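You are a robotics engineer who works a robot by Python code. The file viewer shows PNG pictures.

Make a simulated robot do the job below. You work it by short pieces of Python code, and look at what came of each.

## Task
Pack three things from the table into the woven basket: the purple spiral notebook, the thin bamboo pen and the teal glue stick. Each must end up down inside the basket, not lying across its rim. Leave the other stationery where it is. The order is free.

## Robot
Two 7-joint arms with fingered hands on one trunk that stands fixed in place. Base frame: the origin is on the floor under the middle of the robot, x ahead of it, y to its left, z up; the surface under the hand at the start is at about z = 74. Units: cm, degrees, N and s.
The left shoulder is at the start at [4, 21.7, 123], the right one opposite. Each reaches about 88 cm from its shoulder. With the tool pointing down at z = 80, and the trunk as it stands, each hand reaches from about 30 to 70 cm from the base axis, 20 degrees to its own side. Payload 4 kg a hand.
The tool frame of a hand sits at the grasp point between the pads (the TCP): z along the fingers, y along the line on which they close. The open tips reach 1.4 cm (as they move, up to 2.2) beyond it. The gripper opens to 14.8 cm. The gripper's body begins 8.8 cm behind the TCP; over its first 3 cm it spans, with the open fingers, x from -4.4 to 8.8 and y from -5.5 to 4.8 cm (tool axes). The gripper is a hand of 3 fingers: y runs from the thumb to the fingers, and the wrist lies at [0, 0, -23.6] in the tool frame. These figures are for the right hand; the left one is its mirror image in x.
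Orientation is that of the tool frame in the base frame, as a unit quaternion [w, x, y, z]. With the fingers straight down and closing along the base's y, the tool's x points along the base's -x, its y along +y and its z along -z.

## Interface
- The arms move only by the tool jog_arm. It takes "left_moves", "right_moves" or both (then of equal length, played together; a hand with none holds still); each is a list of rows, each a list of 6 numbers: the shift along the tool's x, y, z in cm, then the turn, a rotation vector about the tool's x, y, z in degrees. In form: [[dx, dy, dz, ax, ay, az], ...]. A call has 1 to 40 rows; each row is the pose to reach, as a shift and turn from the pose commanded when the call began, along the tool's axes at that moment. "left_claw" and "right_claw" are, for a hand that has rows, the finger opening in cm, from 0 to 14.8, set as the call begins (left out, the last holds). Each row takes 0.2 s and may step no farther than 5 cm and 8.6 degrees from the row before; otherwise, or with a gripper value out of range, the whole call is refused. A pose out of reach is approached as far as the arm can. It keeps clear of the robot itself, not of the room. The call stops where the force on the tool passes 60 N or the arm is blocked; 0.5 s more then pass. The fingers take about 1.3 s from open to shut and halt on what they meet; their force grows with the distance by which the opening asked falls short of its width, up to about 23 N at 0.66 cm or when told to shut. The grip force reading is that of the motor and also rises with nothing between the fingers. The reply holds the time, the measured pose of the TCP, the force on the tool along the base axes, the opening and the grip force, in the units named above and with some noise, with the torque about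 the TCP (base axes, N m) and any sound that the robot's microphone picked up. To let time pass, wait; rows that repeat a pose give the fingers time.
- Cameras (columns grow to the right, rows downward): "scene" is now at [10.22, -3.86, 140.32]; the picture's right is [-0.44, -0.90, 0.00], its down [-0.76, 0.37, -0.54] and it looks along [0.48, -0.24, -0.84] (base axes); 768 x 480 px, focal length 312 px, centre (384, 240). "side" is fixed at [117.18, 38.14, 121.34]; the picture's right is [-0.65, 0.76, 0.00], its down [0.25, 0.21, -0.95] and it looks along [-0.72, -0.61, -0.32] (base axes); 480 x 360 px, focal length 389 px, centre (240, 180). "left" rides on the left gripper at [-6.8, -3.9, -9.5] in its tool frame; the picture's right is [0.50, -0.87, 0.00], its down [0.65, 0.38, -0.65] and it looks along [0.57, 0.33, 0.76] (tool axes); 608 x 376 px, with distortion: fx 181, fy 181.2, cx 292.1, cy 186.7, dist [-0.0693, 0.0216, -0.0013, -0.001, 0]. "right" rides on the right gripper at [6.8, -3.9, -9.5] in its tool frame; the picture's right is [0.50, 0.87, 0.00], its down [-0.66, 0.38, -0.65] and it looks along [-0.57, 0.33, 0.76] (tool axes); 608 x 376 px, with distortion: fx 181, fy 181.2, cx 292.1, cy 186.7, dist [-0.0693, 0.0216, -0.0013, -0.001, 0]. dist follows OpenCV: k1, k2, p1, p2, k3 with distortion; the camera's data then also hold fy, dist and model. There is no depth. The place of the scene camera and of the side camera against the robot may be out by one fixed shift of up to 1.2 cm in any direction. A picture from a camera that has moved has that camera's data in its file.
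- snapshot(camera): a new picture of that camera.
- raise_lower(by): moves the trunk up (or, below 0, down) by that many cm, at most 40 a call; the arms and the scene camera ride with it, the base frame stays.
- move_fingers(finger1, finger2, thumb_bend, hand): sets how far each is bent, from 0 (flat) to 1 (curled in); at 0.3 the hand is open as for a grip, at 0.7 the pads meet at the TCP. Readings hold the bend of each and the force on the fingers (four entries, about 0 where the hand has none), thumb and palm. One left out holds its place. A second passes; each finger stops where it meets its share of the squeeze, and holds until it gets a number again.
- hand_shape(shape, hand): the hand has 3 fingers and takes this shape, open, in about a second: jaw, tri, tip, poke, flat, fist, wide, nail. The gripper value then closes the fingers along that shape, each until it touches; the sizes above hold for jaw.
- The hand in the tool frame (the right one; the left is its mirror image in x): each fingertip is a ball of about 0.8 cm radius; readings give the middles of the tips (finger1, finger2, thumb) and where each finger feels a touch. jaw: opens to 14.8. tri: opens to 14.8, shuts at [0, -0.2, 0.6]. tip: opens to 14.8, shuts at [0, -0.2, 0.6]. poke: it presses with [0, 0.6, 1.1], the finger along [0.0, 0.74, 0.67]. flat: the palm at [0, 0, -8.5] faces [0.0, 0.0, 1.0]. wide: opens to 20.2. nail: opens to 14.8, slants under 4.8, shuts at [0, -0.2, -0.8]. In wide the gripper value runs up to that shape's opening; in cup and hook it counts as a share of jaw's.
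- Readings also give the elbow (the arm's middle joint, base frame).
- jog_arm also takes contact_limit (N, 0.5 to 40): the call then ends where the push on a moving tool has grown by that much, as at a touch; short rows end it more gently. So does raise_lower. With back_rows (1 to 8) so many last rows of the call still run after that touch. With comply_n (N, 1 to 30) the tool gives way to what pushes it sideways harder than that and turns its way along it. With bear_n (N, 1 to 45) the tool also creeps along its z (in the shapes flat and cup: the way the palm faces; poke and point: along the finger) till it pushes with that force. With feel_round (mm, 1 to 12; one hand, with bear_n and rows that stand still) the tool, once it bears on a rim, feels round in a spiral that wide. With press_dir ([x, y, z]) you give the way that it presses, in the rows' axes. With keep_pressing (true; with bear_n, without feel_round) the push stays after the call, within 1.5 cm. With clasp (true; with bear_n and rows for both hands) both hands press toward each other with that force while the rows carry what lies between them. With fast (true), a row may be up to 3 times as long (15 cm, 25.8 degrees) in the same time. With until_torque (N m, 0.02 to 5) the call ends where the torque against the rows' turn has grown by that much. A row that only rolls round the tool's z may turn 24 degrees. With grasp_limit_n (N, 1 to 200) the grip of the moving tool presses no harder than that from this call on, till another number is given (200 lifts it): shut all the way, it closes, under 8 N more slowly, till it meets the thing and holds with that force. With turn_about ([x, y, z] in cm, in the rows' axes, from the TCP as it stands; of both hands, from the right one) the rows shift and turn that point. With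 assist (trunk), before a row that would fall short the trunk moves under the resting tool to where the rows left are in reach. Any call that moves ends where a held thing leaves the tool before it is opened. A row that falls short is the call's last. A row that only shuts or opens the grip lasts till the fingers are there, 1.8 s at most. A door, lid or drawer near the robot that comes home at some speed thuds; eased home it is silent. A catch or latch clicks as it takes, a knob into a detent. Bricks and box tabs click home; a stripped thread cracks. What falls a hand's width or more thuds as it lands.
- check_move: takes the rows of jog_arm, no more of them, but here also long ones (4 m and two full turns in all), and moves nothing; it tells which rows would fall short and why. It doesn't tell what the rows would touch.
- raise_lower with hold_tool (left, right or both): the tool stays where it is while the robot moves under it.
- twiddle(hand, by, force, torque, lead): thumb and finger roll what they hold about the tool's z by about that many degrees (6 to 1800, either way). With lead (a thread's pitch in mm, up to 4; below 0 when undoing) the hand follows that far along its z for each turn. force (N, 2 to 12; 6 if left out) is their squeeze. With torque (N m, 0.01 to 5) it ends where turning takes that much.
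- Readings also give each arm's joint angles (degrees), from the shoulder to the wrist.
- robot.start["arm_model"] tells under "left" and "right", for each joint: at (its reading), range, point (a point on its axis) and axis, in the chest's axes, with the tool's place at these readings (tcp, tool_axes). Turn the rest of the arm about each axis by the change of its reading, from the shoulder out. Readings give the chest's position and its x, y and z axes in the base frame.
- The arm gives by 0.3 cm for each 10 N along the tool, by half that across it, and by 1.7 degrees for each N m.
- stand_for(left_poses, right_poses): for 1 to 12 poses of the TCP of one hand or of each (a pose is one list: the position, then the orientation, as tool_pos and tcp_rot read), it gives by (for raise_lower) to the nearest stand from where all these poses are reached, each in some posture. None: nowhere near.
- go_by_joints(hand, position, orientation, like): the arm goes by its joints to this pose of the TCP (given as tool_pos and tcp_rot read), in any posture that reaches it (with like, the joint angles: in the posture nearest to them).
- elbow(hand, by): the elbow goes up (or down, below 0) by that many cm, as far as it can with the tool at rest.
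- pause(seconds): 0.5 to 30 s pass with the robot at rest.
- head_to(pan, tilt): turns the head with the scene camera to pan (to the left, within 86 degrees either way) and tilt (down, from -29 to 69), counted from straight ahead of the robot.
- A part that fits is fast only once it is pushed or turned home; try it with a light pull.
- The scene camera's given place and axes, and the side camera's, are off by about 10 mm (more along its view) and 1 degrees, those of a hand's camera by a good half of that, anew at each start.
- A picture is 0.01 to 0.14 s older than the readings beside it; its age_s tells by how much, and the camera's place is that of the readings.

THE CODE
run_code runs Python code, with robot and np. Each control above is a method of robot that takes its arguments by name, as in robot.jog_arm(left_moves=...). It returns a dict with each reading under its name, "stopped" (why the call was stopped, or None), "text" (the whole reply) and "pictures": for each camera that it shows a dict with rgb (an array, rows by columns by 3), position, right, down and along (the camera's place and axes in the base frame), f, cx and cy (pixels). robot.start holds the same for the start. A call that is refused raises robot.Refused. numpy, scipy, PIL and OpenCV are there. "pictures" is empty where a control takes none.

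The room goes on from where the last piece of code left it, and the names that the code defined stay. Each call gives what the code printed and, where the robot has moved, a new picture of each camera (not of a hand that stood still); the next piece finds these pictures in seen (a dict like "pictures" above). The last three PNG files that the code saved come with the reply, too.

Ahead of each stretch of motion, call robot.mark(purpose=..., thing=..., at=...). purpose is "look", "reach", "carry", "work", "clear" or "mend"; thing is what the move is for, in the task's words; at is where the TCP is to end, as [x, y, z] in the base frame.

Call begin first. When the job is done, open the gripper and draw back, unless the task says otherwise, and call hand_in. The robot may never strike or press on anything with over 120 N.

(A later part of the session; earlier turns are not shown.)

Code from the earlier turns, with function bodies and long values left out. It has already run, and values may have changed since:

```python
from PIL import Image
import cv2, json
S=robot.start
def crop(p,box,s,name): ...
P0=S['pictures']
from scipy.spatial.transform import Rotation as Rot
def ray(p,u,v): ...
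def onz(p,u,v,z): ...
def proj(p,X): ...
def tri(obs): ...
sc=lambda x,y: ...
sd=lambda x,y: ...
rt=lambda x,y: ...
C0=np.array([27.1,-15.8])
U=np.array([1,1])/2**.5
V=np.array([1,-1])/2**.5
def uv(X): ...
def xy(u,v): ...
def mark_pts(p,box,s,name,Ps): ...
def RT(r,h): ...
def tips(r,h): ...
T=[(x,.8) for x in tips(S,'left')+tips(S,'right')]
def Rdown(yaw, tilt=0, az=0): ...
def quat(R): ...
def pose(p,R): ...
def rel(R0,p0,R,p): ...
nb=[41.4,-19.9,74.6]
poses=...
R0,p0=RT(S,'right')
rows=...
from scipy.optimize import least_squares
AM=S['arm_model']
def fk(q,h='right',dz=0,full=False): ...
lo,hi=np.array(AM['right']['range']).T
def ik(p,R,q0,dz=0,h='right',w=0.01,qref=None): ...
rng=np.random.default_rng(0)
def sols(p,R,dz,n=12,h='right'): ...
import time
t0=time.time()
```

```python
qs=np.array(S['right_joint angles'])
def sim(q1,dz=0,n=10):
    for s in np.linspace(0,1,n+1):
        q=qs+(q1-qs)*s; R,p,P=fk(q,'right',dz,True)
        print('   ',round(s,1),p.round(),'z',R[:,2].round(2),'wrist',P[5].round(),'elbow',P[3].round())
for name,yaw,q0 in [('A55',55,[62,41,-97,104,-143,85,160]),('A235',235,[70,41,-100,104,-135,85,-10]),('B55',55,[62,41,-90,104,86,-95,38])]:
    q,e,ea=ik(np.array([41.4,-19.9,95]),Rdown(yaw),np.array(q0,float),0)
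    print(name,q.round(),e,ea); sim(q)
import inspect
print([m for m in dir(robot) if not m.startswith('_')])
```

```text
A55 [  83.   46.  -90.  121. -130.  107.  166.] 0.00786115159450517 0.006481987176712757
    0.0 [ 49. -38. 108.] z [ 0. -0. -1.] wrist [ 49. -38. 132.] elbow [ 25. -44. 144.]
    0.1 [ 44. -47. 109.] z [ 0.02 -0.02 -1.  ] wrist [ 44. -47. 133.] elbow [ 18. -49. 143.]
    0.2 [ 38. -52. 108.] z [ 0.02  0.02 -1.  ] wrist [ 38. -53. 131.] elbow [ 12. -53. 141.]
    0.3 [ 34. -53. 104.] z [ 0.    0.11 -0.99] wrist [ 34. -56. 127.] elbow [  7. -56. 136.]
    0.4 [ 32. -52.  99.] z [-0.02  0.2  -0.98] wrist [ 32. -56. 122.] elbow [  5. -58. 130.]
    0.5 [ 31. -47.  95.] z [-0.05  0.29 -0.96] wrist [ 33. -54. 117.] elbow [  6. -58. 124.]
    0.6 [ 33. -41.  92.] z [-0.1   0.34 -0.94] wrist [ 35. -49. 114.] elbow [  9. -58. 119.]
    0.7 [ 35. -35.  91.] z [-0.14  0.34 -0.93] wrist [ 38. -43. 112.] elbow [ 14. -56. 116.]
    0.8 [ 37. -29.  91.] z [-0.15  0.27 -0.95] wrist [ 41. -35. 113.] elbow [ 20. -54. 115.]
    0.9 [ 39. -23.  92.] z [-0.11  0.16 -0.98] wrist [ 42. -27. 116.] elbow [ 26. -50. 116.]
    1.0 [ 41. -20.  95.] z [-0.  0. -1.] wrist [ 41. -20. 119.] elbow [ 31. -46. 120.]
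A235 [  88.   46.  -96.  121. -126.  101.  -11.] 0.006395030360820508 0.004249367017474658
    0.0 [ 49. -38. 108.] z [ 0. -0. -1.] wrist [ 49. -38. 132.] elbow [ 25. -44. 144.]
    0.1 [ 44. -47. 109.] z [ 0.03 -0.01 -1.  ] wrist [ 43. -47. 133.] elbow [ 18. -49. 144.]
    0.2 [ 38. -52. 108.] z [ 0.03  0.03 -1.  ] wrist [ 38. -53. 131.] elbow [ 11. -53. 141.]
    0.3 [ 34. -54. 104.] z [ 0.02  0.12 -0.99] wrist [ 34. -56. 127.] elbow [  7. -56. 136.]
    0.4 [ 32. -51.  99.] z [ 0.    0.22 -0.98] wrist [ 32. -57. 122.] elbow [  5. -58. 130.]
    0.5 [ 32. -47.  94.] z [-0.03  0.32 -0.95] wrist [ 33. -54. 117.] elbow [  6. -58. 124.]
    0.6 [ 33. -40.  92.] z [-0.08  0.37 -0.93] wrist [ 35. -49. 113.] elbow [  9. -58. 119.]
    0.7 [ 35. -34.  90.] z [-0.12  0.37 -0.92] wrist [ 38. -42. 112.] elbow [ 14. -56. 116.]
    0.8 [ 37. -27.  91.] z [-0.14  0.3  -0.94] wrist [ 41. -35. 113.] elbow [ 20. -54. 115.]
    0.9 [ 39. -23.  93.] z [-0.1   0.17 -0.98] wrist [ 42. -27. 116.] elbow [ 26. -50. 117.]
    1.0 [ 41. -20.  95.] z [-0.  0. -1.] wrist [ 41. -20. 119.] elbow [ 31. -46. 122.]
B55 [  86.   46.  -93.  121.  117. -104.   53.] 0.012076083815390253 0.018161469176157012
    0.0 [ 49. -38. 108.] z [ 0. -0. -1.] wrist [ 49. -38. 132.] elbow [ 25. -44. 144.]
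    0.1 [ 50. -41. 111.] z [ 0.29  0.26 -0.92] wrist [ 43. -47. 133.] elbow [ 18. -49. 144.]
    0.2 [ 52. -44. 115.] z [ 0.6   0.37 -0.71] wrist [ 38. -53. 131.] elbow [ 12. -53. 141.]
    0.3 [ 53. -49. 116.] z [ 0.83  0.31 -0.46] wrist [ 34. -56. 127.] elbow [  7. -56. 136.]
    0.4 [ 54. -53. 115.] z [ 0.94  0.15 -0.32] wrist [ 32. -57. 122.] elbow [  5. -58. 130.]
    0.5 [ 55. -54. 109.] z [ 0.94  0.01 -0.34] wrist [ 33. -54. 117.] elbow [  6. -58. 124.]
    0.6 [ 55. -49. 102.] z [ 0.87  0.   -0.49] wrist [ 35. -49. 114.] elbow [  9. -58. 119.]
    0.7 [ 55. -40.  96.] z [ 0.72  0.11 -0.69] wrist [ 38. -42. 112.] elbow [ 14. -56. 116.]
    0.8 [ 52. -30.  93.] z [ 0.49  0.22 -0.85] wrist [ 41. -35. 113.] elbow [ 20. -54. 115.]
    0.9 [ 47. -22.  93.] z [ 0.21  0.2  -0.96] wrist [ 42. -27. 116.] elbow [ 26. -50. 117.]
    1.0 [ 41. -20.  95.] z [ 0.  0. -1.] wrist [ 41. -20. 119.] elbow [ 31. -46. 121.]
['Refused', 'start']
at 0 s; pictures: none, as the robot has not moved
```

```python
mid=(lo+hi)/2; half=(hi-lo)/2
def ikm(p,R,q0,dz):
    def f(q):
        Rt,pt=fk(q,'right',dz); return np.r_[pt-p,np.degrees(Rot.from_matrix(R.T@Rt).as_rotvec())*.5,0.002*(q-q0),0.3*((q-mid)/half)**5]
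    s=least_squares(f,np.clip(q0,lo+1.1,hi-1.1),bounds=(lo+1,hi-1),max_nfev=40)
    return s.x,np.linalg.norm(s.fun[:3]),np.linalg.norm(s.fun[3:6])*2
seq=[('above',[41.4,-19.9,86],Rdown(55)),('nb',nb,Rdown(55)),('lift',[41.4,-19.9,91],Rdown(55)),('mid',[53,-27,92],Rdown(95)),('over',[*xy(13.2,40.5),91],Rdown(135)),('in',[*xy(13.2,40.5),77],Rdown(135)),
('out',[*xy(13.2,38),92],Rdown(135)),('overpen',[55.6,-2.85,90],Rdown(135)),('pen',[55.6,-2.85,74],Rdown(135)),('overpen',[55.6,-2.85,90],Rdown(135)),('pen_in',[*xy(13.2,33),77],Rdown(135)),
('m',[55,-10,92],Rdown(130,25,33)),('preglue',[56,12,86],Rdown(123,55,33)),('glue',[63.8,16.9,81],Rdown(123,55,33)),('glueup',[62,14,96],Rdown(123,55,33)),('m',[62,-10,97],Rdown(150,20,0)),('glue_in',[*xy(13,42),78],Rdown(180,20,-90))]
for dz in (-12,):
  for nm,q in [('A',[62,41,-85,104,-143,95,160]),('B',[62,41,-85,104,100,-100,45])]:
    q=np.array(q,float); print(nm,dz)
    for k,p,R in seq:
        q,e,ea=ikm(np.array(p,float),R,q,dz); print('  ',k,q.round(),round(e,2),round(ea,1),fk(q,'right',dz,True)[2][3].round())
for j4 in (2,10,20,30,40,50):
    q=qs.copy();q[3]=j4;P=fk(q,full=True)[2];print(j4,np.linalg.norm(P[5]-P[1]))
```

```text
A -12
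   above [  77.   45.  -76.  121. -138.  123.  157.] 0.0 0.0 [ 31. -46. 105.]
   nb [  62.   44.  -78.  117. -148.  112.  158.] 0.0 0.0 [ 29. -45.  98.]
   lift [  84.   45.  -74.  121. -134.  128.  155.] 0.0 0.0 [ 32. -45. 109.]
   mid [  99.   45.  -95.   92. -120.  111.   96.] 0.0 0.0 [ 32. -45. 115.]
   over [  97.   29. -103.   39. -114.  108.   20.] 0.0 0.0 [ 37. -37. 114.]
   in [  83.   26.  -99.   33. -111.   93.   24.] 0.0 0.0 [ 38. -35. 106.]
   out [ 100.   33. -103.   51. -113.  108.   28.] 0.0 0.0 [ 36. -39. 116.]
   overpen [  98.   11.  -99.   75. -113.  103.   75.] 0.0 0.0 [ 40. -26. 115.]
   pen [  83.    9. -103.   69. -118.   88.   80.] 0.0 0.0 [ 40. -25. 105.]
   overpen [  99.   11. -101.   75. -110.  101.   76.] 0.0 0.0 [ 40. -26. 116.]
   pen_in [  86.   36. -103.   66. -113.   89.   49.] 0.0 0.0 [ 35. -41. 108.]
   m [  96.   36.  -94.  108. -125.   82.  102.] 0.0 0.0 [ 35. -41. 114.]
   preglue [  98.    5. -118.  102. -163.   59.  171.] 1.12 4.7 [ 40. -22. 115.]
   glue [  88.   -4. -120.   76. -163.   45.  171.] 0.27 1.1 [ 40. -17. 108.]
   glueup [  96.    8. -100.   94. -155.   63.  148.] 0.0 0.0 [ 40. -24. 114.]
   m [ 108.   22. -105.   84. -116.   88.   67.] 0.0 0.0 [ 37. -32. 121.]
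   glue_in [  86.   20. -112.   34. -121.   94.  -11.] 0.0 0.0 [ 39. -31. 107.]
B -12
   above [  90.   46.  -92.  121.  122. -107.   54.] 0.0 0.0 [ 31. -46. 111.]
   nb [  73.   45.  -92.  117.  103. -100.   49.] 0.0 0.0 [ 31. -45. 103.]
   lift [ 101.   46.  -97.  121.  130. -105.   53.] 0.0 0.0 [ 31. -46. 116.]
   mid [  96.   45.  -91.   92.  132. -114.  -10.] 0.0 0.0 [ 32. -45. 114.]
   over [  90.   29.  -78.   39.  122. -120.  -84.] 0.0 0.0 [ 37. -37. 111.]
   in [  77.   26.  -74.   33.  107. -103.  -97.] 0.0 0.0 [ 37. -35. 104.]
   out [  91.   33.  -81.   51.  126. -121.  -75.] 0.0 0.0 [ 36. -39. 112.]
   overpen [  93.   12.  -89.   75.  129. -112.  -35.] 0.0 0.0 [ 40. -26. 113.]
   pen [  75.   10.  -88.   69.  107. -101.  -44.] 0.0 0.0 [ 39. -25. 101.]
   overpen [  92.   12.  -89.   75.  129. -113.  -35.] 0.0 0.0 [ 40. -26. 112.]
   pen_in [  76.   36.  -82.   66.  111. -103.  -73.] 0.0 0.0 [ 34. -41. 104.]
   m [ 85.  36. -79. 108. 102. -96. -29.] 0.0 0.0 [ 35. -41. 109.]
   preglue [ 63.  11. -79. 106.  44. -84.  -6.] 0.0 0.0 [ 37. -26.  95.]
   glue [ 65.   1. -82.  77.  37. -61. -18.] 0.0 0.0 [ 37. -20.  96.]
   glueup [ 80.   7. -78.  94.  58. -79. -11.] 0.0 0.0 [ 40. -23. 105.]
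   m [  96.   23.  -84.   84.  112. -108.  -54.] 0.0 0.0 [ 39. -33. 115.]
   glue_in [  79.   21.  -85.   34.   97. -105. -131.] 0.01 0.0 [ 39. -32. 104.]
2 64.39521468535048
10 64.58392315799189
20 64.38541108698074
30 63.705902805194704
40 62.55086196047978
50 60.92960634766776
at 0 s; pictures: none, as the robot has not moved
```

```python
tgt=np.array([41.4,-19.9,100])
for q0 in ([86,46,-85,121,120,-110,53],[70,42,-60,121,120,-135,60],[100,46,-100,121,125,-95,53]):
    q1,e,ea=ik(tgt,Rdown(55),np.array(q0,float),0); print(q1.round(),e)
    for s in np.linspace(0,1,11):
        q=qs+(q1-qs)*s; R,p=fk(q); T=np.array([p+R@np.array(x) for x in S['right_fingertips']])
        a=fk(qs)[1]; d=tgt-a; tt=np.clip((p-a)@d/(d@d),0,1)
        i=T[:,2].argmin()
        print('  ',p.round(),'off',round(np.linalg.norm(p-a-tt*d),1),'low tip',T[i].round(),uv(T[i]).round())
```

```text
[  89.   46.  -88.  121.  127. -112.   57.] 0.0021803433699681763
   [ 49. -38. 108.] off 0.0 low tip [ 49. -47. 107.] [-6. 37.]
   [ 51. -40. 112.] off 4.7 low tip [ 50. -48. 109.] [-6. 39.]
   [ 53. -44. 116.] off 10.6 low tip [ 52. -50. 111.] [-6. 42.]
   [ 54. -49. 119.] off 16.1 low tip [ 53. -53. 112.] [-8. 45.]
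   [ 55. -54. 118.] off 18.9 low tip [ 54. -56. 110.] [-10.  47.]
   [ 55. -54. 112.] off 17.9 low tip [ 54. -55. 104.] [-9. 46.]
   [ 56. -50. 105.] off 13.6 low tip [ 53. -49.  98.] [-5. 41.]
   [ 56. -40. 100.] off 10.6 low tip [ 51. -39.  93.] [ 0. 33.]
   [ 53. -30.  97.] off 9.7 low tip [ 46. -30.  93.] [ 3. 23.]
   [ 47. -22.  98.] off 5.6 low tip [ 40. -26.  95.] [ 2. 17.]
   [ 41. -20. 100.] off 0.0 low tip [ 50. -21.  99.] [12. 19.]
[  75.   44.  -68.  121.  135. -132.   68.] 0.005047916110221344
   [ 49. -38. 108.] off 0.0 low tip [ 49. -47. 107.] [-6. 37.]
   [ 52. -39. 112.] off 4.9 low tip [ 51. -47. 109.] [-5. 39.]
   [ 55. -42. 117.] off 11.5 low tip [ 54. -49. 112.] [-4. 42.]
   [ 56. -49. 120.] off 17.7 low tip [ 55. -53. 113.] [-6. 46.]
   [ 56. -55. 119.] off 21.0 low tip [ 55. -57. 111.] [-9. 49.]
   [ 56. -57. 113.] off 20.2 low tip [ 54. -57. 105.] [-10.  48.]
   [ 55. -52. 104.] off 15.8 low tip [ 52. -51.  97.] [-7. 42.]
   [ 54. -43.  98.] off 11.6 low tip [ 48. -41.  93.] [-3. 32.]
   [ 50. -32.  96.] off 9.7 low tip [ 43. -32.  92.] [-0. 23.]
   [ 45. -24.  97.] off 5.2 low tip [ 38. -27.  95.] [-0. 16.]
   [ 41. -20. 100.] off 0.0 low tip [ 50. -21.  99.] [12. 19.]
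[ 100.   46. -102.  121.  124.  -99.   50.] 0.0005722252899109707
   [ 49. -38. 108.] off 0.0 low tip [ 49. -47. 107.] [-6. 37.]
   [ 50. -41. 112.] off 4.9 low tip [ 49. -49. 109.] [-7. 39.]
   [ 52. -44. 116.] off 10.3 low tip [ 51. -51. 111.] [-8. 41.]
   [ 53. -49. 118.] off 15.1 low tip [ 52. -53. 111.] [-9. 44.]
   [ 54. -53. 116.] off 17.2 low tip [ 53. -55. 109.] [-10.  46.]
   [ 55. -52. 111.] off 15.7 low tip [ 53. -53. 103.] [-8. 45.]
   [ 57. -47. 105.] off 11.7 low tip [ 54. -46.  97.] [-3. 40.]
   [ 57. -37. 100.] off 10.7 low tip [ 52. -36.  94.] [ 3. 32.]
   [ 53. -27.  98.] off 10.2 low tip [ 47. -28.  93.] [ 6. 23.]
   [ 48. -20.  98.] off 6.1 low tip [ 41. -25.  95.] [ 4. 16.]
   [ 41. -20. 100.] off 0.0 low tip [ 50. -21.  99.] [12. 19.]
at 0 s; pictures: none, as the robot has not moved
```

```python
def show(r,h='right'):
    print('stopped:',r['stopped'],'t',r.get('time'))
    for k in ['tool_pos','tcp_rot','contact_force','ft_torque','finger_gap','finger_force','shape','bend','finger forces','fingertips','joint angles','elbow']:
        if h+'_'+k in r: print(' ',k,r[h+'_'+k])
    print('  chest',r.get('chest position'),[ (k,r[k]) for k in r if 'sound' in k or 'touch' in k])
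robot.mark(purpose='reach',thing='purple spiral notebook',at=[41.4,-19.9,74.6])
r=robot.go_by_joints(hand='right',position=[41.4,-19.9,100],orientation=quat(Rdown(55)),like=[95,46,-95,121,125,-105,53])
print(r['text'])
```

```text
time: 6.0
left_tool_pos: [52.77, 14.33, 116.13]
left_tcp_rot: [-0.001, 0.0, 1.0, 0.001]
left_contact_force: [0.5, 0.5, 0.1]
left_ft_torque: [-0.01, 0.02, 0.0]
left_finger_gap: 14.78
left_finger_force: 0.0
left_shape: jaw
left_bend: [0.3, 0.3, 0.3]
left_finger forces: [0.1, 0.1, 0.0, 0.1, 0.0, 0.0]
left_fingertips: [[-7.12, 4.07, 0.61], [7.07, 4.09, 0.64], [-0.04, -8.19, 0.68]]
left_joint angles: [112.5, 27.8, -94.1, 85.1, -112.5, 121.3, -73.8]
left_elbow: [35.27, 35.89, 135.26]
right_tool_pos: [41.56, -19.91, 99.93]
right_tcp_rot: [-0.002, 0.299, 0.954, 0.003]
right_contact_force: [-0.3, 0.1, 0.5]
right_ft_torque: [0.0, 0.04, 0.0]
right_finger_gap: 14.79
right_finger_force: 0.1
right_shape: jaw
right_bend: [0.3, 0.3, 0.3]
right_finger forces: [0.1, 0.0, 0.0, 0.1, 0.0, 0.0]
right_fingertips: [[7.1, 4.1, 0.57], [-7.14, 4.04, 0.63], [-0.07, -8.22, 0.62]]
right_joint angles: [96.9, 46.5, -96.3, 122.4, 125.8, -104.0, 53.1]
right_elbow: [31.3, -45.87, 125.3]
trunk travel left (down, up): [-40.0, 10.6]
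chest position: [0.55, -0.14, 122.3]
chest axes: [[1.0, 0.0, -0.0047], [0.0, 1.0, 0.0005], [0.0047, -0.0005, 1.0]]
head pan, tilt: [-26.3, 57.2]
at 6 s; pictures: scene, right, side
```

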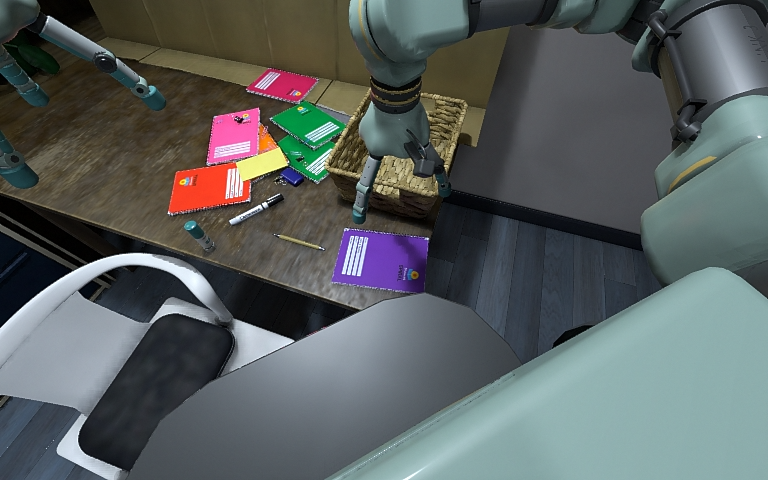

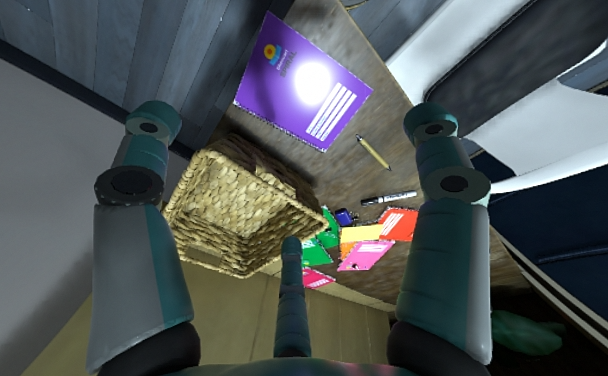

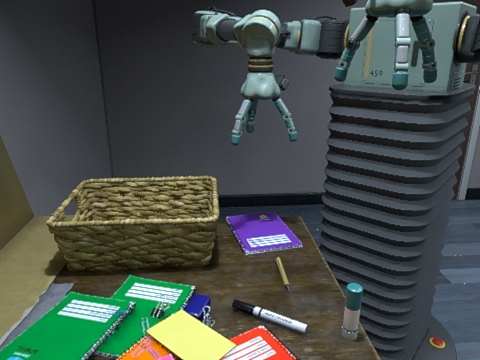

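```python
P1=dict(seen); R1=r
print({a:b for a,b in P1['right'].items() if a!='rgb'})
crop(P1['right'],(220,0,420,190),6,'a.png')
crop(P1['right'],(150,120,350,290),6,'b.png')
crop(P1['scene'],(340,120,480,240),7,'c.png')
```

```text
{'position': array([ 33.75, -19.42, 109.26]), 'right': array([0.09, 1.  , 0.01]), 'down': array([ 0.75, -0.07,  0.65]), 'along': array([ 0.65, -0.05, -0.76]), 'f': 181.0, 'cx': 292.1, 'cy': 186.7, 'fy': 181.2, 'dist': array([-0.07,  0.02, -0.  , -0.  ,  0.  ]), 'model': 'radial', 'age_s': 0.043}
at 6 s; pictures: a.png, b.png, c.png
```

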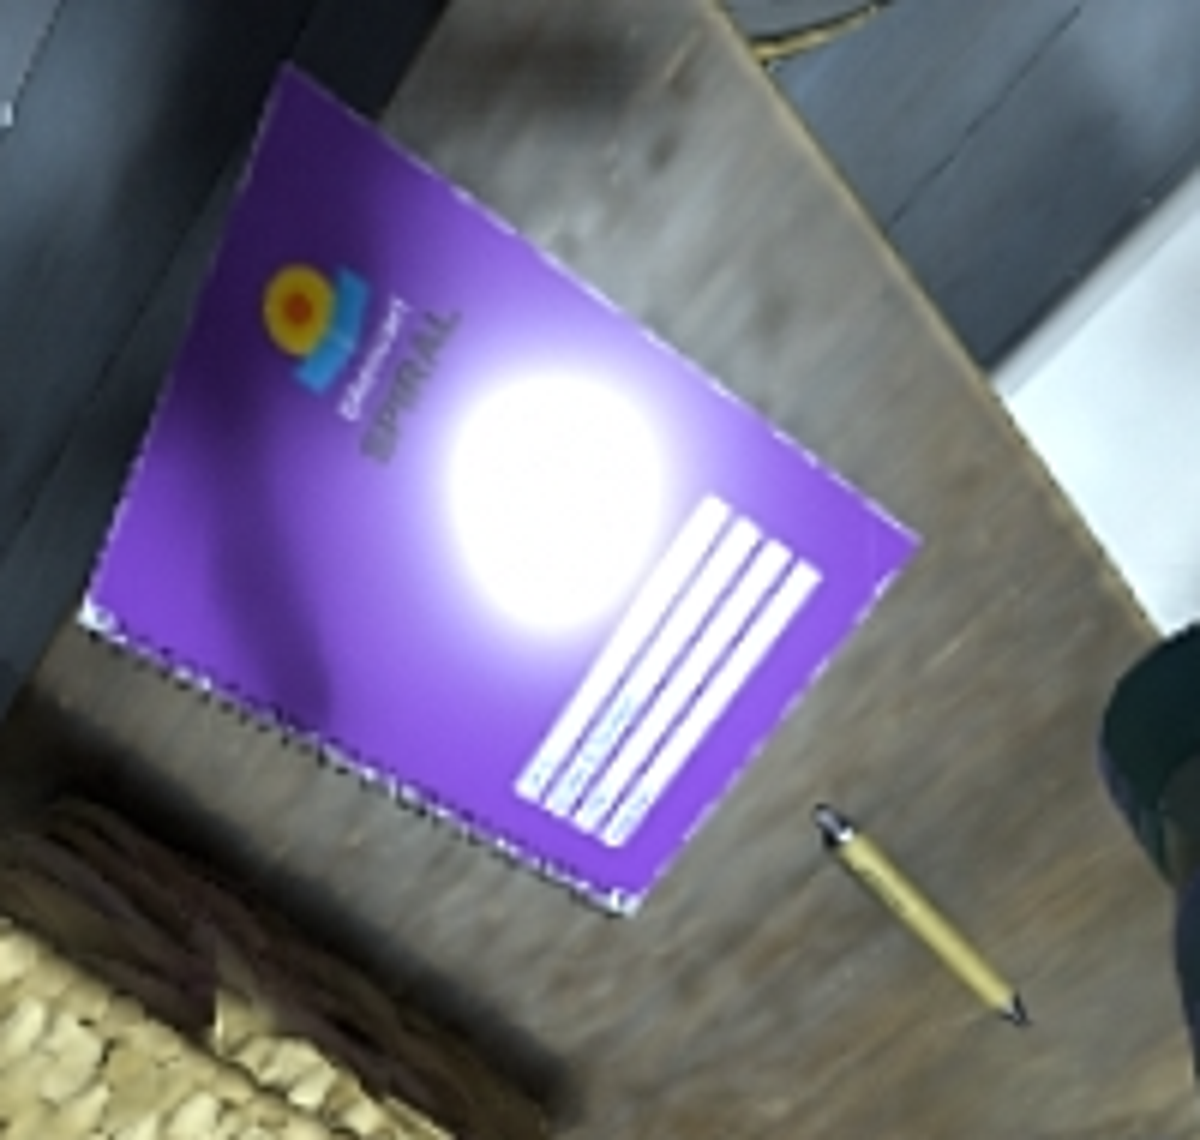

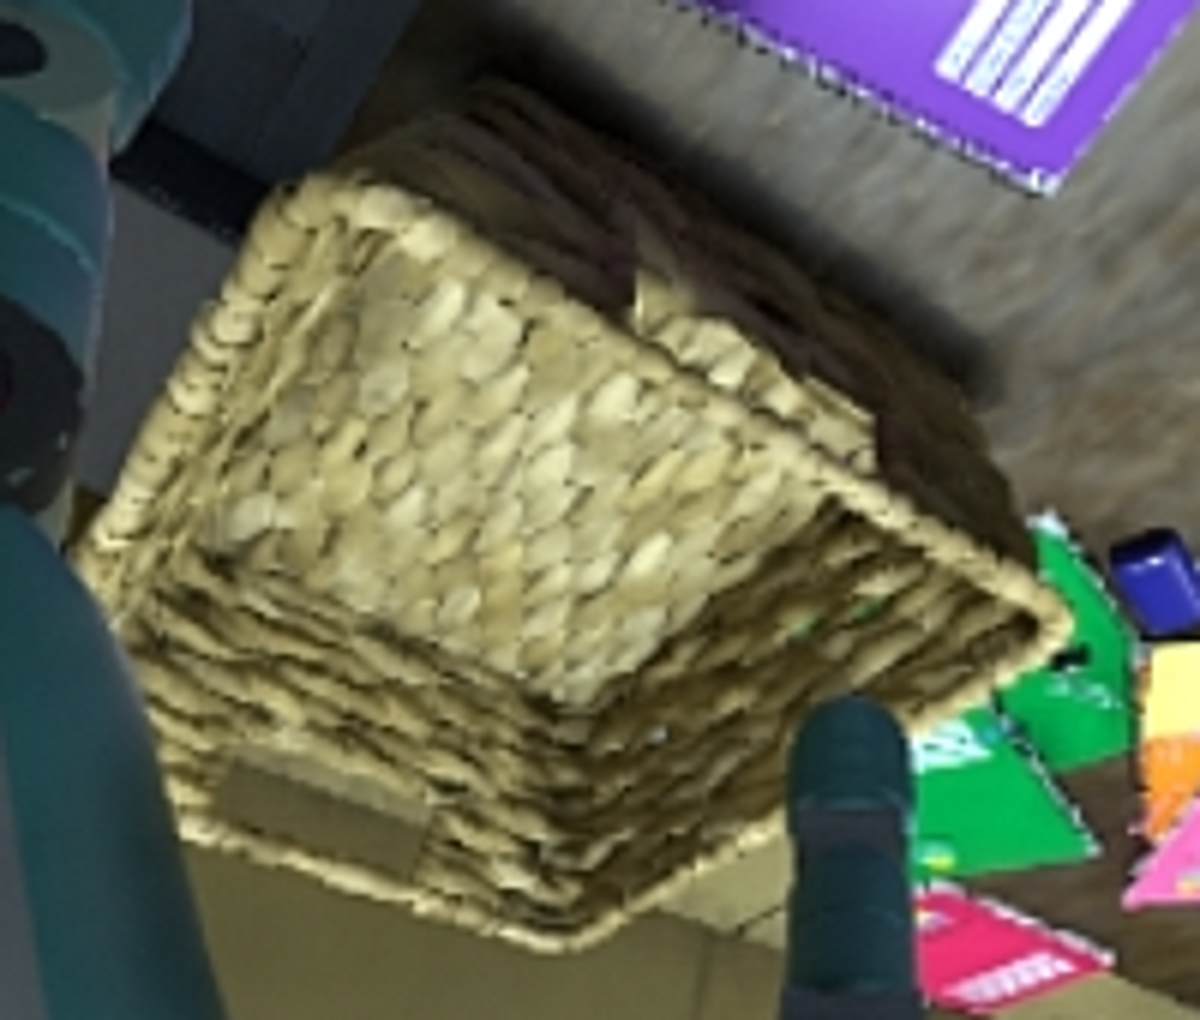

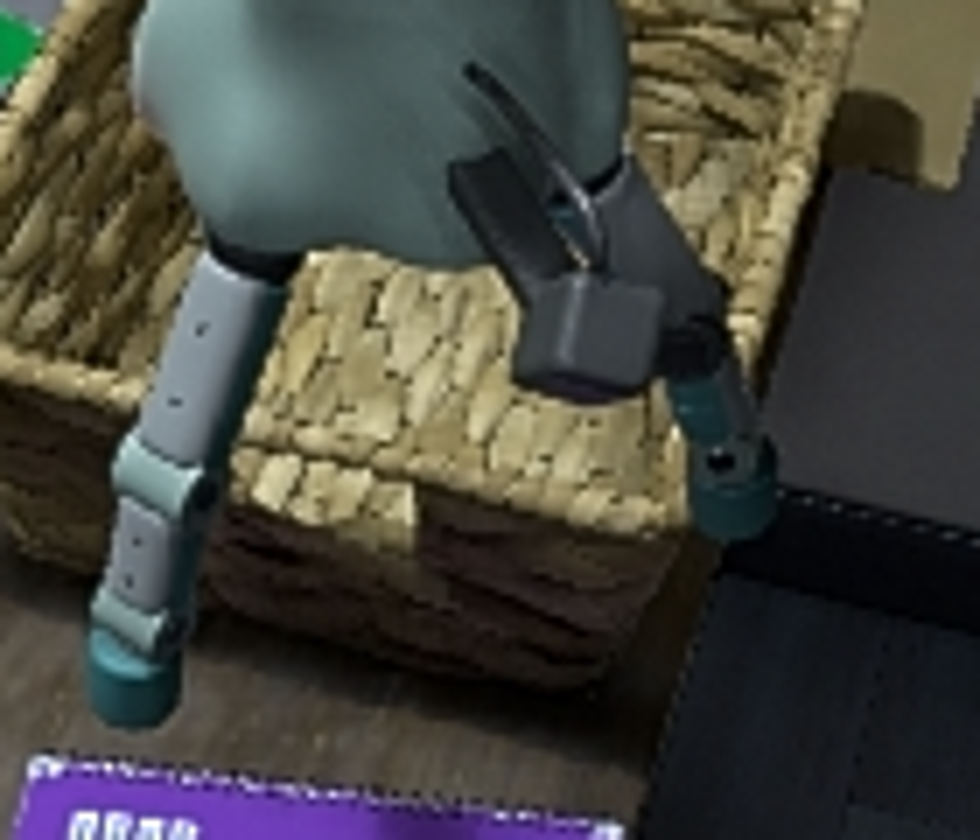

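```python
def px(P,cam,ox,oy,s): return lambda x,y:(cam,P[cam],ox+x/s-.5,oy+y/s-.5)
a_sc=px(P0,'scene',160,60,4); a_sd=px(P0,'side',20,160,3); a_sd2=px(P0,'side',210,195,10); a_rt=px(P0,'right',150,20,4); a_rt2=px(P0,'right',330,20,7); a_lf=px(P0,'left',220,0,4)
b_rt=px(P1,'right',220,0,6); b_rt2=px(P1,'right',150,120,6)
OBS={
'nr':[a_sc(1057,937),a_sd2(648,168),a_rt2(626,90),b_rt(287,62),a_lf(943,322)],
'fr':[a_sc(1074,717),a_sd2(165,215),a_rt2(85,340),b_rt(78,622)],
'fl':[a_sc(742,678),a_sd2(358,575),a_rt2(240,915),b_rt(632,916)],
'nl':[a_sc(690,893),a_sd2(922,492),b_rt(921,541),a_lf(644,286)],
'logo':[a_sc(1016,864),a_sd2(528,213),a_rt2(463,267),b_rt(297,310),a_lf(953,238)],
'lab1':[a_sc(728,859),a_sd2(815,466),b_rt(822,577),a_lf(685,248)],
'lab2':[a_sc(762,708),a_sd2(412,522),a_rt2(277,858),b_rt(614,848),a_lf(770,8)],
'lab3':[a_sc(833,716),a_sd2(365,440),a_rt2(253,752),b_rt(514,790),a_lf(851,13)],
'pen_end':[a_sc(662,764),a_sd2(672,605),a_rt2(415,920),b_rt(820,806),a_lf(637,115)],
'pen_tip':[a_sc(452,702),a_sd2(793,973),a_rt2(388,1178),b_rt(1027,1025),a_lf(400,20)],
'tcorner':[a_sd2(900,213),a_rt2(885,108)],
'glue_top':[a_sc(127,666),a_sd(1004,380),a_lf(110,122)],
'glue_bot':[a_sc(207,762),a_sd(988,528)],
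'b_nl':[a_sc(676,437),a_sd(588,175),a_rt(792,732),b_rt2(1055,625)],
'b_nr':[a_sc(1100,545),a_sd(580,54),a_rt(748,292),b_rt2(320,195)],
'b_fr':[a_sc(1220,182),a_sd(192,66)],
'b_fl':[a_sc(860,112),a_sd(92,192),a_rt(292,818),b_rt2(555,943)],
'f_fl':[a_sc(880,275),a_rt(340,680),b_rt2(575,708)],
'f_fr':[a_sc(1160,335),b_rt2(205,550)],
}
CAMS=['scene','side','right','left']
def corr(p,c):
    Rc=np.c_[p['right'],p['down'],p['along']]; Rn=Rc@Rot.from_rotvec(np.radians(c[3:])).as_matrix()
    q=dict(p); q['position']=np.array(p['position'])+Rc@c[:3]; q['right'],q['down'],q['along']=Rn.T; return q
def BA(OBS,extra=None):
    names=list(OBS); X0=[tri([o[1:] for o in OBS[n]])[0] for n in names]
    def f(x):
        C=dict(zip(CAMS,x[:24].reshape(4,6))); X=dict(zip(names,x[24:].reshape(-1,3))); res=[]
        for n in names:
            for cam,p,u,v in OBS[n]:
                sg=1.5 if n[:2] in('b_','f_') or n=='glue_bot' else .5
                res+=list((proj(corr(p,C[cam]),X[n])-[u,v])/sg)
        for cam in CAMS:
            s=(.9,.7) if cam in('scene','side') else (.35,.35)
            res+=list(C[cam][:3]/s[0])+list(C[cam][3:]/s[1])
        zs=np.array([X[n][2] for n in ['nr','fr','fl','nl','logo','lab1','lab2','lab3']]); res+=list((zs-zs.mean())/.08)
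        if extra: res+=extra(C,X)
        return np.array(res)
    s=least_squares(f,np.r_[np.zeros(24),np.ravel(X0)],loss='soft_l1')
    return dict(zip(CAMS,s.x[:24].reshape(4,6))),dict(zip(names,s.x[24:].reshape(-1,3))),s
C,X,s=BA(OBS)
print(C,np.sqrt(np.mean(s.fun**2)))
for n in X: print(n,X[n],uv(X[n]))
def nbinfo(X):
    c=(X['nr']+X['fr']+X['fl']+X['nl'])/4; L=(X['nl']+X['fl']-X['nr']-X['fr'])/2; W=(X['fr']+X['fl']-X['nr']-X['nl'])/2
    print('centre',c,'L',np.linalg.norm(L),np.degrees(np.arctan2(L[1],L[0])),'W',np.linalg.norm(W),np.degrees(np.arctan2(W[1],W[0])))
    return c
nbinfo(X)
```

```text
{'scene': array([-1.16,  0.59,  1.5 , -0.33,  0.21,  0.36]), 'side': array([-0.82,  0.34,  0.08, -0.36,  0.24, -0.  ]), 'right': array([-0.12, -0.05,  0.22, -0.18,  0.23, -0.16]), 'left': array([ 0.18,  0.62, -0.28,  0.14,  0.23,  0.3 ])} 0.5816028407803179
nr [ 30.76 -22.52  74.52] [-2.16  7.34]
fr [ 42.62 -30.96  74.5 ] [ 0.25 21.7 ]
fl [ 54.39 -13.87  74.49] [20.66 17.93]
nl [42.37 -5.69 74.49] [17.94  3.65]
logo [ 35.58 -23.02  74.48] [ 0.9 11.1]
lab1 [43.2  -8.43 74.52] [16.6   6.17]
lab2 [ 51.7  -14.32  74.49] [18.45 16.35]
lab3 [ 49.29 -17.92  74.49] [14.19 17.19]
pen_end [50.81 -7.41 74.32] [22.71 10.83]
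pen_tip [60.8   2.52 74.2 ] [36.78 10.88]
tcorner [ 27.24 -15.75  73.8 ] [0.14 0.06]
glue_top [63.96 16.8  83.49] [49.11  3.01]
glue_bot [63.91 16.99 73.6 ] [49.22  2.85]
b_nl [ 63.61 -14.96  86.44] [26.41 25.22]
b_nr [ 45.65 -32.9   86.62] [ 1.02 25.21]
b_fr [ 69.68 -57.32  86.24] [ 0.75 59.46]
b_fl [ 87.51 -38.66  86.4 ] [26.55 58.88]
f_fl [ 85.13 -39.    74.35] [24.63 57.44]
f_fr [ 71.29 -55.54  72.87] [ 3.15 59.35]
centre [ 42.54 -18.26  74.5 ] L 20.592619306615017 55.43348028886422 W 14.552057111160515 -34.85256602598911
at 6 s; pictures: none, as the robot has not moved
```

```python
robot.mark(purpose='reach',thing='purple spiral notebook',at=[41.5,-19.7,74.5])
r=robot.hand_shape(shape='wide',hand='right'); show(r)
r=robot.raise_lower(by=-14,hold_tool='left'); print(r['text'])
```

```text
stopped: None t 6.9
  tool_pos [41.51, -19.82, 99.98]
  tcp_rot [-0.001, 0.3, 0.954, 0.002]
  contact_force [0.4, 0.3, 0.1]
  ft_torque [0.01, -0.01, 0.0]
  finger_gap 20.12
  finger_force 0.1
  shape wide
  bend [0.05, 0.05, 0.0]
  finger forces [0.1, 0.0, 0.0, 0.0, 0.1, 0.0]
  fingertips [[9.49, 5.49, -1.13], [-9.47, 5.51, -1.07], [0.02, -10.83, -1.26]]
  joint angles [97.1, 46.5, -96.3, 122.6, 126.0, -104.1, 53.3]
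  elbow [31.24, -45.97, 125.16]
  chest [0.55, -0.14, 122.3] []
time: 9.7
left_tool_pos: [52.75, 14.34, 116.2]
left_tcp_rot: [-0.001, 0.0, 1.0, 0.001]
left_contact_force: [0.3, 0.6, -0.4]
left_ft_torque: [-0.06, -0.02, 0.01]
left_finger_gap: 14.78
left_finger_force: 0.1
left_shape: jaw
left_bend: [0.3, 0.3, 0.3]
left_finger forces: [0.0, 0.0, 0.1, 0.0, 0.0, 0.0]
left_fingertips: [[-7.12, 4.07, 0.61], [7.07, 4.09, 0.64], [-0.04, -8.19, 0.68]]
left_joint angles: [128.6, 19.6, -102.0, 64.0, -109.4, 136.6, -96.1]
left_elbow: [32.13, 31.48, 130.25]
right_tool_pos: [41.42, -19.87, 86.05]
right_tcp_rot: [-0.001, 0.3, 0.954, 0.002]
right_contact_force: [-0.5, 0.6, 0.2]
right_ft_torque: [0.0, 0.02, 0.02]
right_finger_gap: 20.12
right_finger_force: 0.0
right_shape: wide
right_bend: [0.04, 0.04, 0.0]
right_finger forces: [0.1, 0.1, 0.1, 0.0, 0.0, 0.1]
right_fingertips: [[9.58, 5.51, -1.21], [-9.46, 5.47, -1.21], [0.0, -10.96, -1.51]]
right_joint angles: [96.9, 46.4, -96.5, 122.5, 125.5, -103.7, 53.1]
right_elbow: [31.15, -46.21, 111.58]
trunk travel left (down, up): [-25.4, 25.2]
chest position: [0.47, -0.07, 108.68]
chest axes: [[1.0, 0.0, -0.0046], [0.0, 1.0, 0.0006], [0.0046, -0.0006, 1.0]]
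head pan, tilt: [-26.3, 57.2]
at 10 s; pictures: scene, right, side
```

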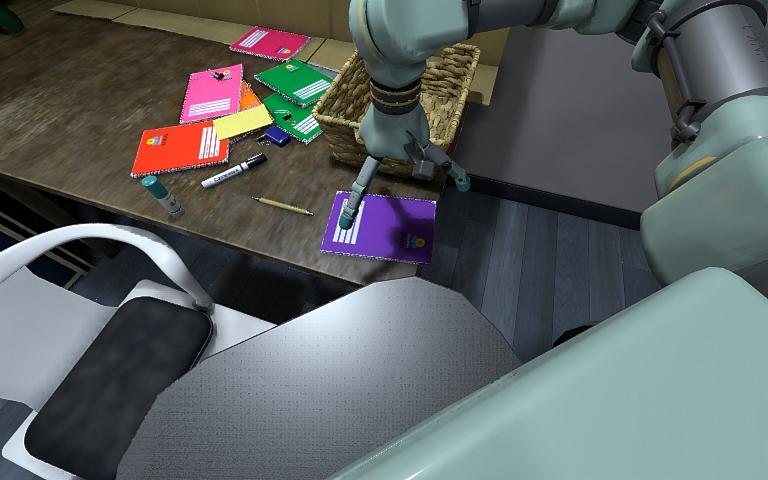

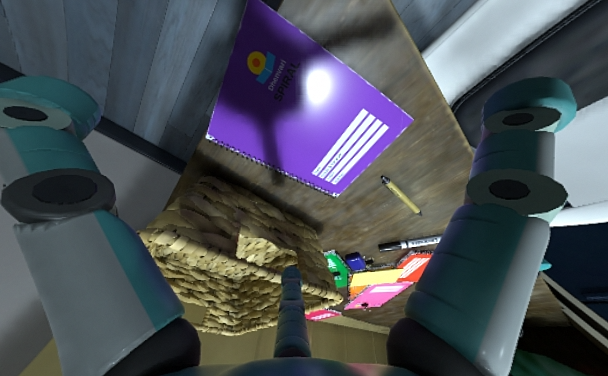

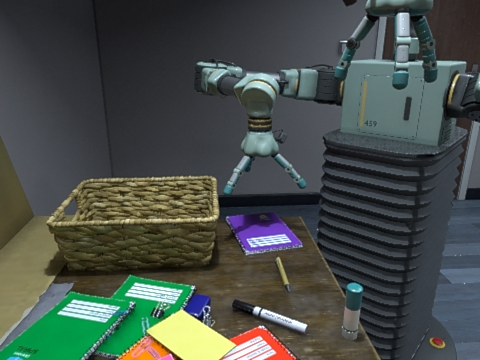

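```python
P2=dict(seen); R2=r
T=[(x,.8) for x in tips(r,'right')]
mark_pts(corr(P2['side'],C['side']),(210,125,320,205),10,'a.png',T)
crop(P2['right'],(195,0,435,230),5,'b.png')
mark_pts(corr(P2['scene'],C['scene']),(300,120,490,280),6,'c.png',T)
```

```text
at 10 s; pictures: a.png, b.png, c.png
```

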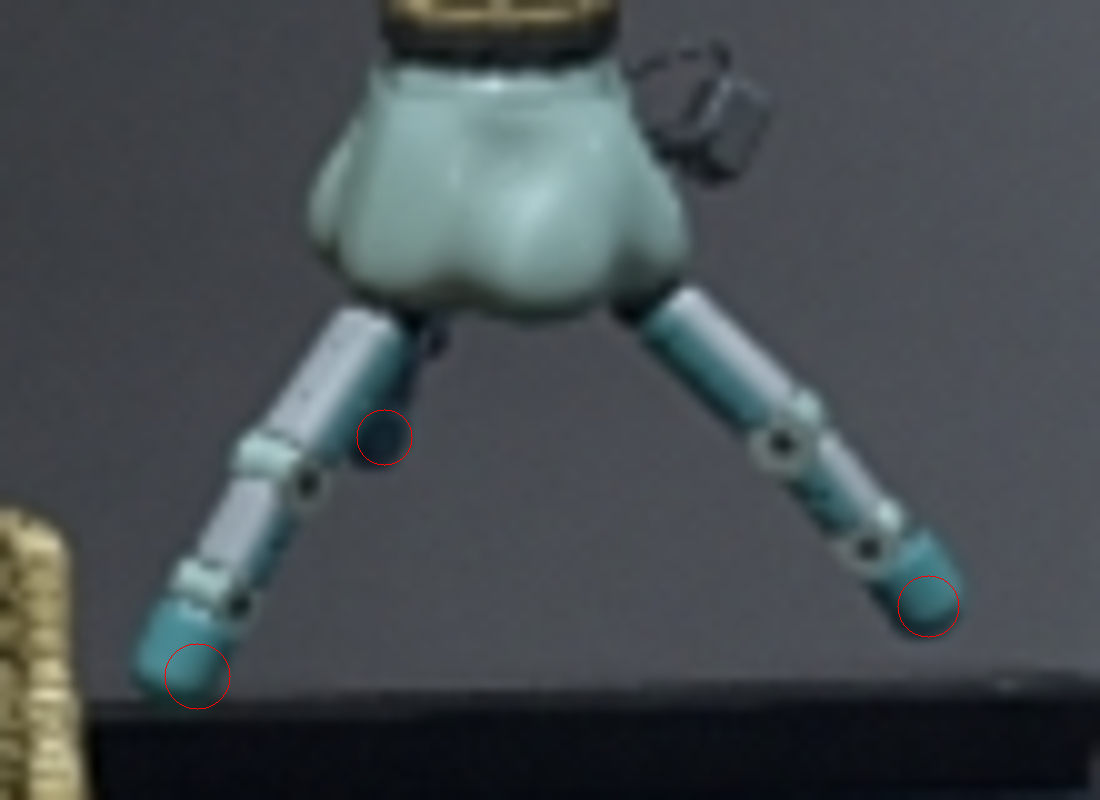

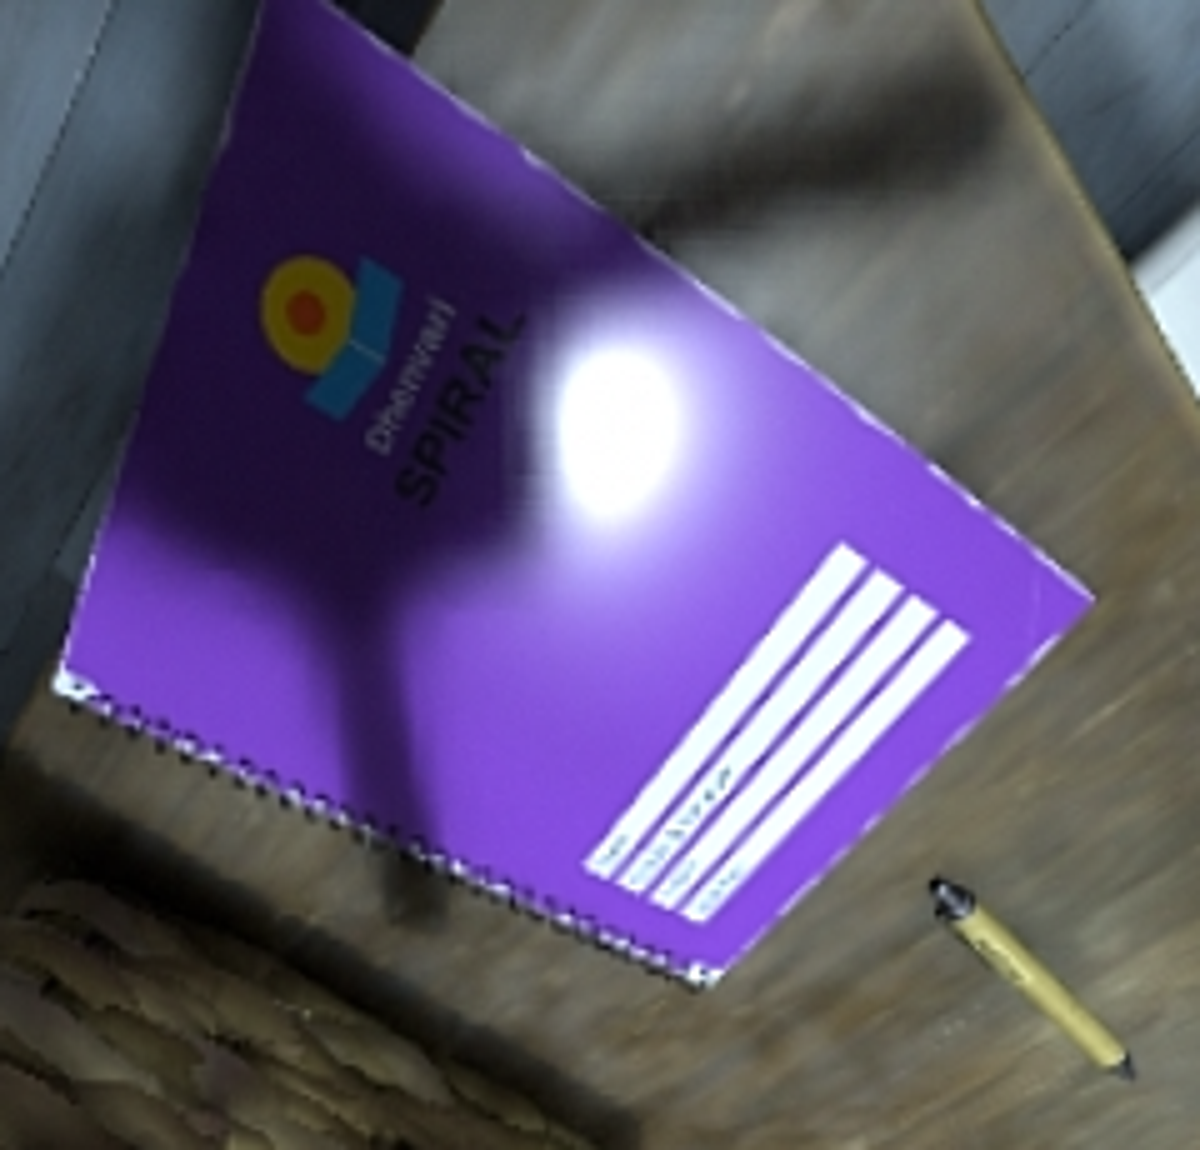

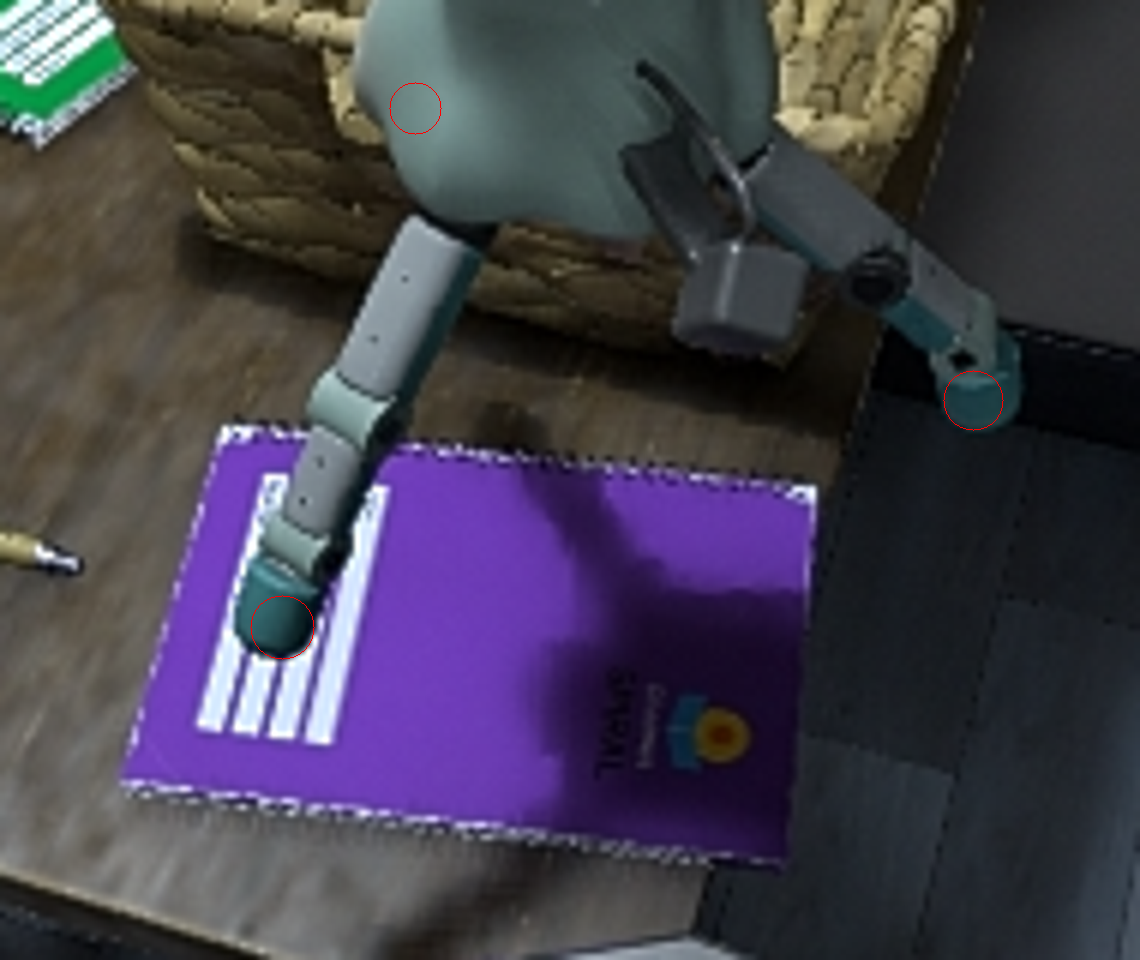

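```python
c_rt=px(P2,'right',195,0,5); c_sc=px(P2,'scene',300,120,6)
for n,q in {'fr':(52,690),'fl':(715,987),'nl':(1096,600),'logo':(307,313),'lab1':(970,637),'lab2':(702,923),'lab3':(582,864),'pen_end':(932,880),'pen_tip':(1134,1079)}.items(): OBS[n].append(c_rt(*q))
for n,q in {'nr':(786,862),'fr':(818,487),'fl':(221,426),'nl':(122,782),'logo':(722,735),'lab1':(196,728),'lab2':(263,473),'lab3':(390,487),'pen_end':(83,567)}.items(): OBS[n].append(c_sc(*q))
C,X,s=BA(OBS)
print(C,np.sqrt(np.mean(s.fun**2)))
for n in X: print(n,X[n],uv(X[n]))
cn=nbinfo(X)
from scipy.spatial.transform import Slerp
from scipy.interpolate import CubicSpline, PchipInterpolator
def path(R0,p0,wps,v=3.0,w=6.0,nmin=3,ease=True):
    """smooth rows through waypoints [(p,R)], peak step about v cm / w deg"""
    Ps=np.array([p0]+[np.array(p,float) for p,R in wps]); Rs=Rot.from_matrix([R0]+[R for p,R in wps])
    d=[max(np.linalg.norm(Ps[i+1]-Ps[i])/v,np.degrees((Rs[i].inv()*Rs[i+1]).magnitude())/w,1e-3) for i in range(len(wps))]
    s=np.r_[0,np.cumsum(d)]; Pf=PchipInterpolator(s,Ps) if len(wps)>1 else (lambda t:Ps[0]+(Ps[1]-Ps[0])*t/s[-1]); Rf=Slerp(s,Rs)
    n=max(nmin,int(np.ceil(s[-1]))+(3 if ease else 0))
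    vel=np.ones(n)
    if ease:
        for i,a in enumerate([.25,.55,.85]):
            vel[i]=min(vel[i],a); vel[-1-i]=min(vel[-1-i],a)
    ts=np.minimum(np.cumsum(vel)/vel.sum()*s[-1],s[-1])
    W=[(Pf(t),Rf(t).as_matrix()) for t in ts]
    return [rel(R0,p0,R,p) for p,R in W],W
Ld=np.array([np.cos(np.radians(55.3)),np.sin(np.radians(55.3)),0])
G=cn-1.75*Ld; print('grasp',G)
R0,p0=RT(r,'right'); Rn=Rdown(55.3)
rows=[rel(R0,p0,Rn,[G[0],G[1],74.5]),rel(R0,p0,Rn,[G[0],G[1],91]),rel(R0,p0,Rdown(95),[53,-27,91]),rel(R0,p0,Rdown(135),[*xy(13.7,40.8),91]),rel(R0,p0,Rdown(135),[*xy(13.7,40.8),83]),rel(R0,p0,Rdown(135),[*xy(13.7,40.8),75.5])]
print(robot.check_move(right_moves=rows)['text'])
```

```text
{'scene': array([-0.83,  0.32,  2.07, -0.35, -0.14,  0.41]), 'side': array([-0.89,  0.2 ,  0.62, -0.41,  0.24, -0.02]), 'right': array([ 0.04,  0.06,  0.39, -0.31,  0.15, -0.27]), 'left': array([ 0.25,  0.42, -0.28,  0.18,  0.22,  0.35])} 0.5973462564258478
nr [ 31.07 -22.44  74.75] [-1.89  7.51]
fr [ 42.89 -30.83  74.75] [ 0.54 21.79]
fl [ 54.54 -13.79  74.74] [20.82 17.98]
nl [42.6  -5.72 74.75] [18.09  3.84]
logo [ 35.82 -22.96  74.71] [ 1.1  11.23]
lab1 [43.4  -8.48 74.74] [16.7   6.35]
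lab2 [ 51.87 -14.32  74.74] [18.56 16.47]
lab3 [ 49.44 -17.9   74.72] [14.31 17.28]
pen_end [50.98 -7.47 74.54] [22.78 11.  ]
pen_tip [60.91  2.41 74.51] [36.78 11.03]
tcorner [ 27.57 -15.75  74.02] [0.37 0.3 ]
glue_top [64.03 16.57 83.7 ] [49.01  3.23]
glue_bot [64.   16.77 73.9 ] [49.12  3.06]
b_nl [ 63.65 -14.93  86.61] [26.46 25.23]
b_nr [ 45.83 -32.75  86.76] [ 1.26 25.23]
b_fr [ 69.7  -56.92  86.33] [ 1.05 59.19]
b_fl [ 87.41 -38.43  86.6 ] [26.65 58.64]
f_fl [ 85.17 -38.78  74.57] [24.81 57.31]
f_fr [ 70.19 -54.12  74.28] [ 3.37 57.57]
centre [ 42.78 -18.2   74.75] L 20.47638197401692 55.511560302164185 W 14.445474891399531 -34.70599586287731
grasp [ 41.78 -19.64  74.75]
every row is in reach
right fingertips at the last pose, as now bent (base frame): [[55.0, -37.9, 76.8], [68.4, -24.5, 76.7], [73.3, -42.8, 77.0]]
at 10 s; pictures: scene, side
```

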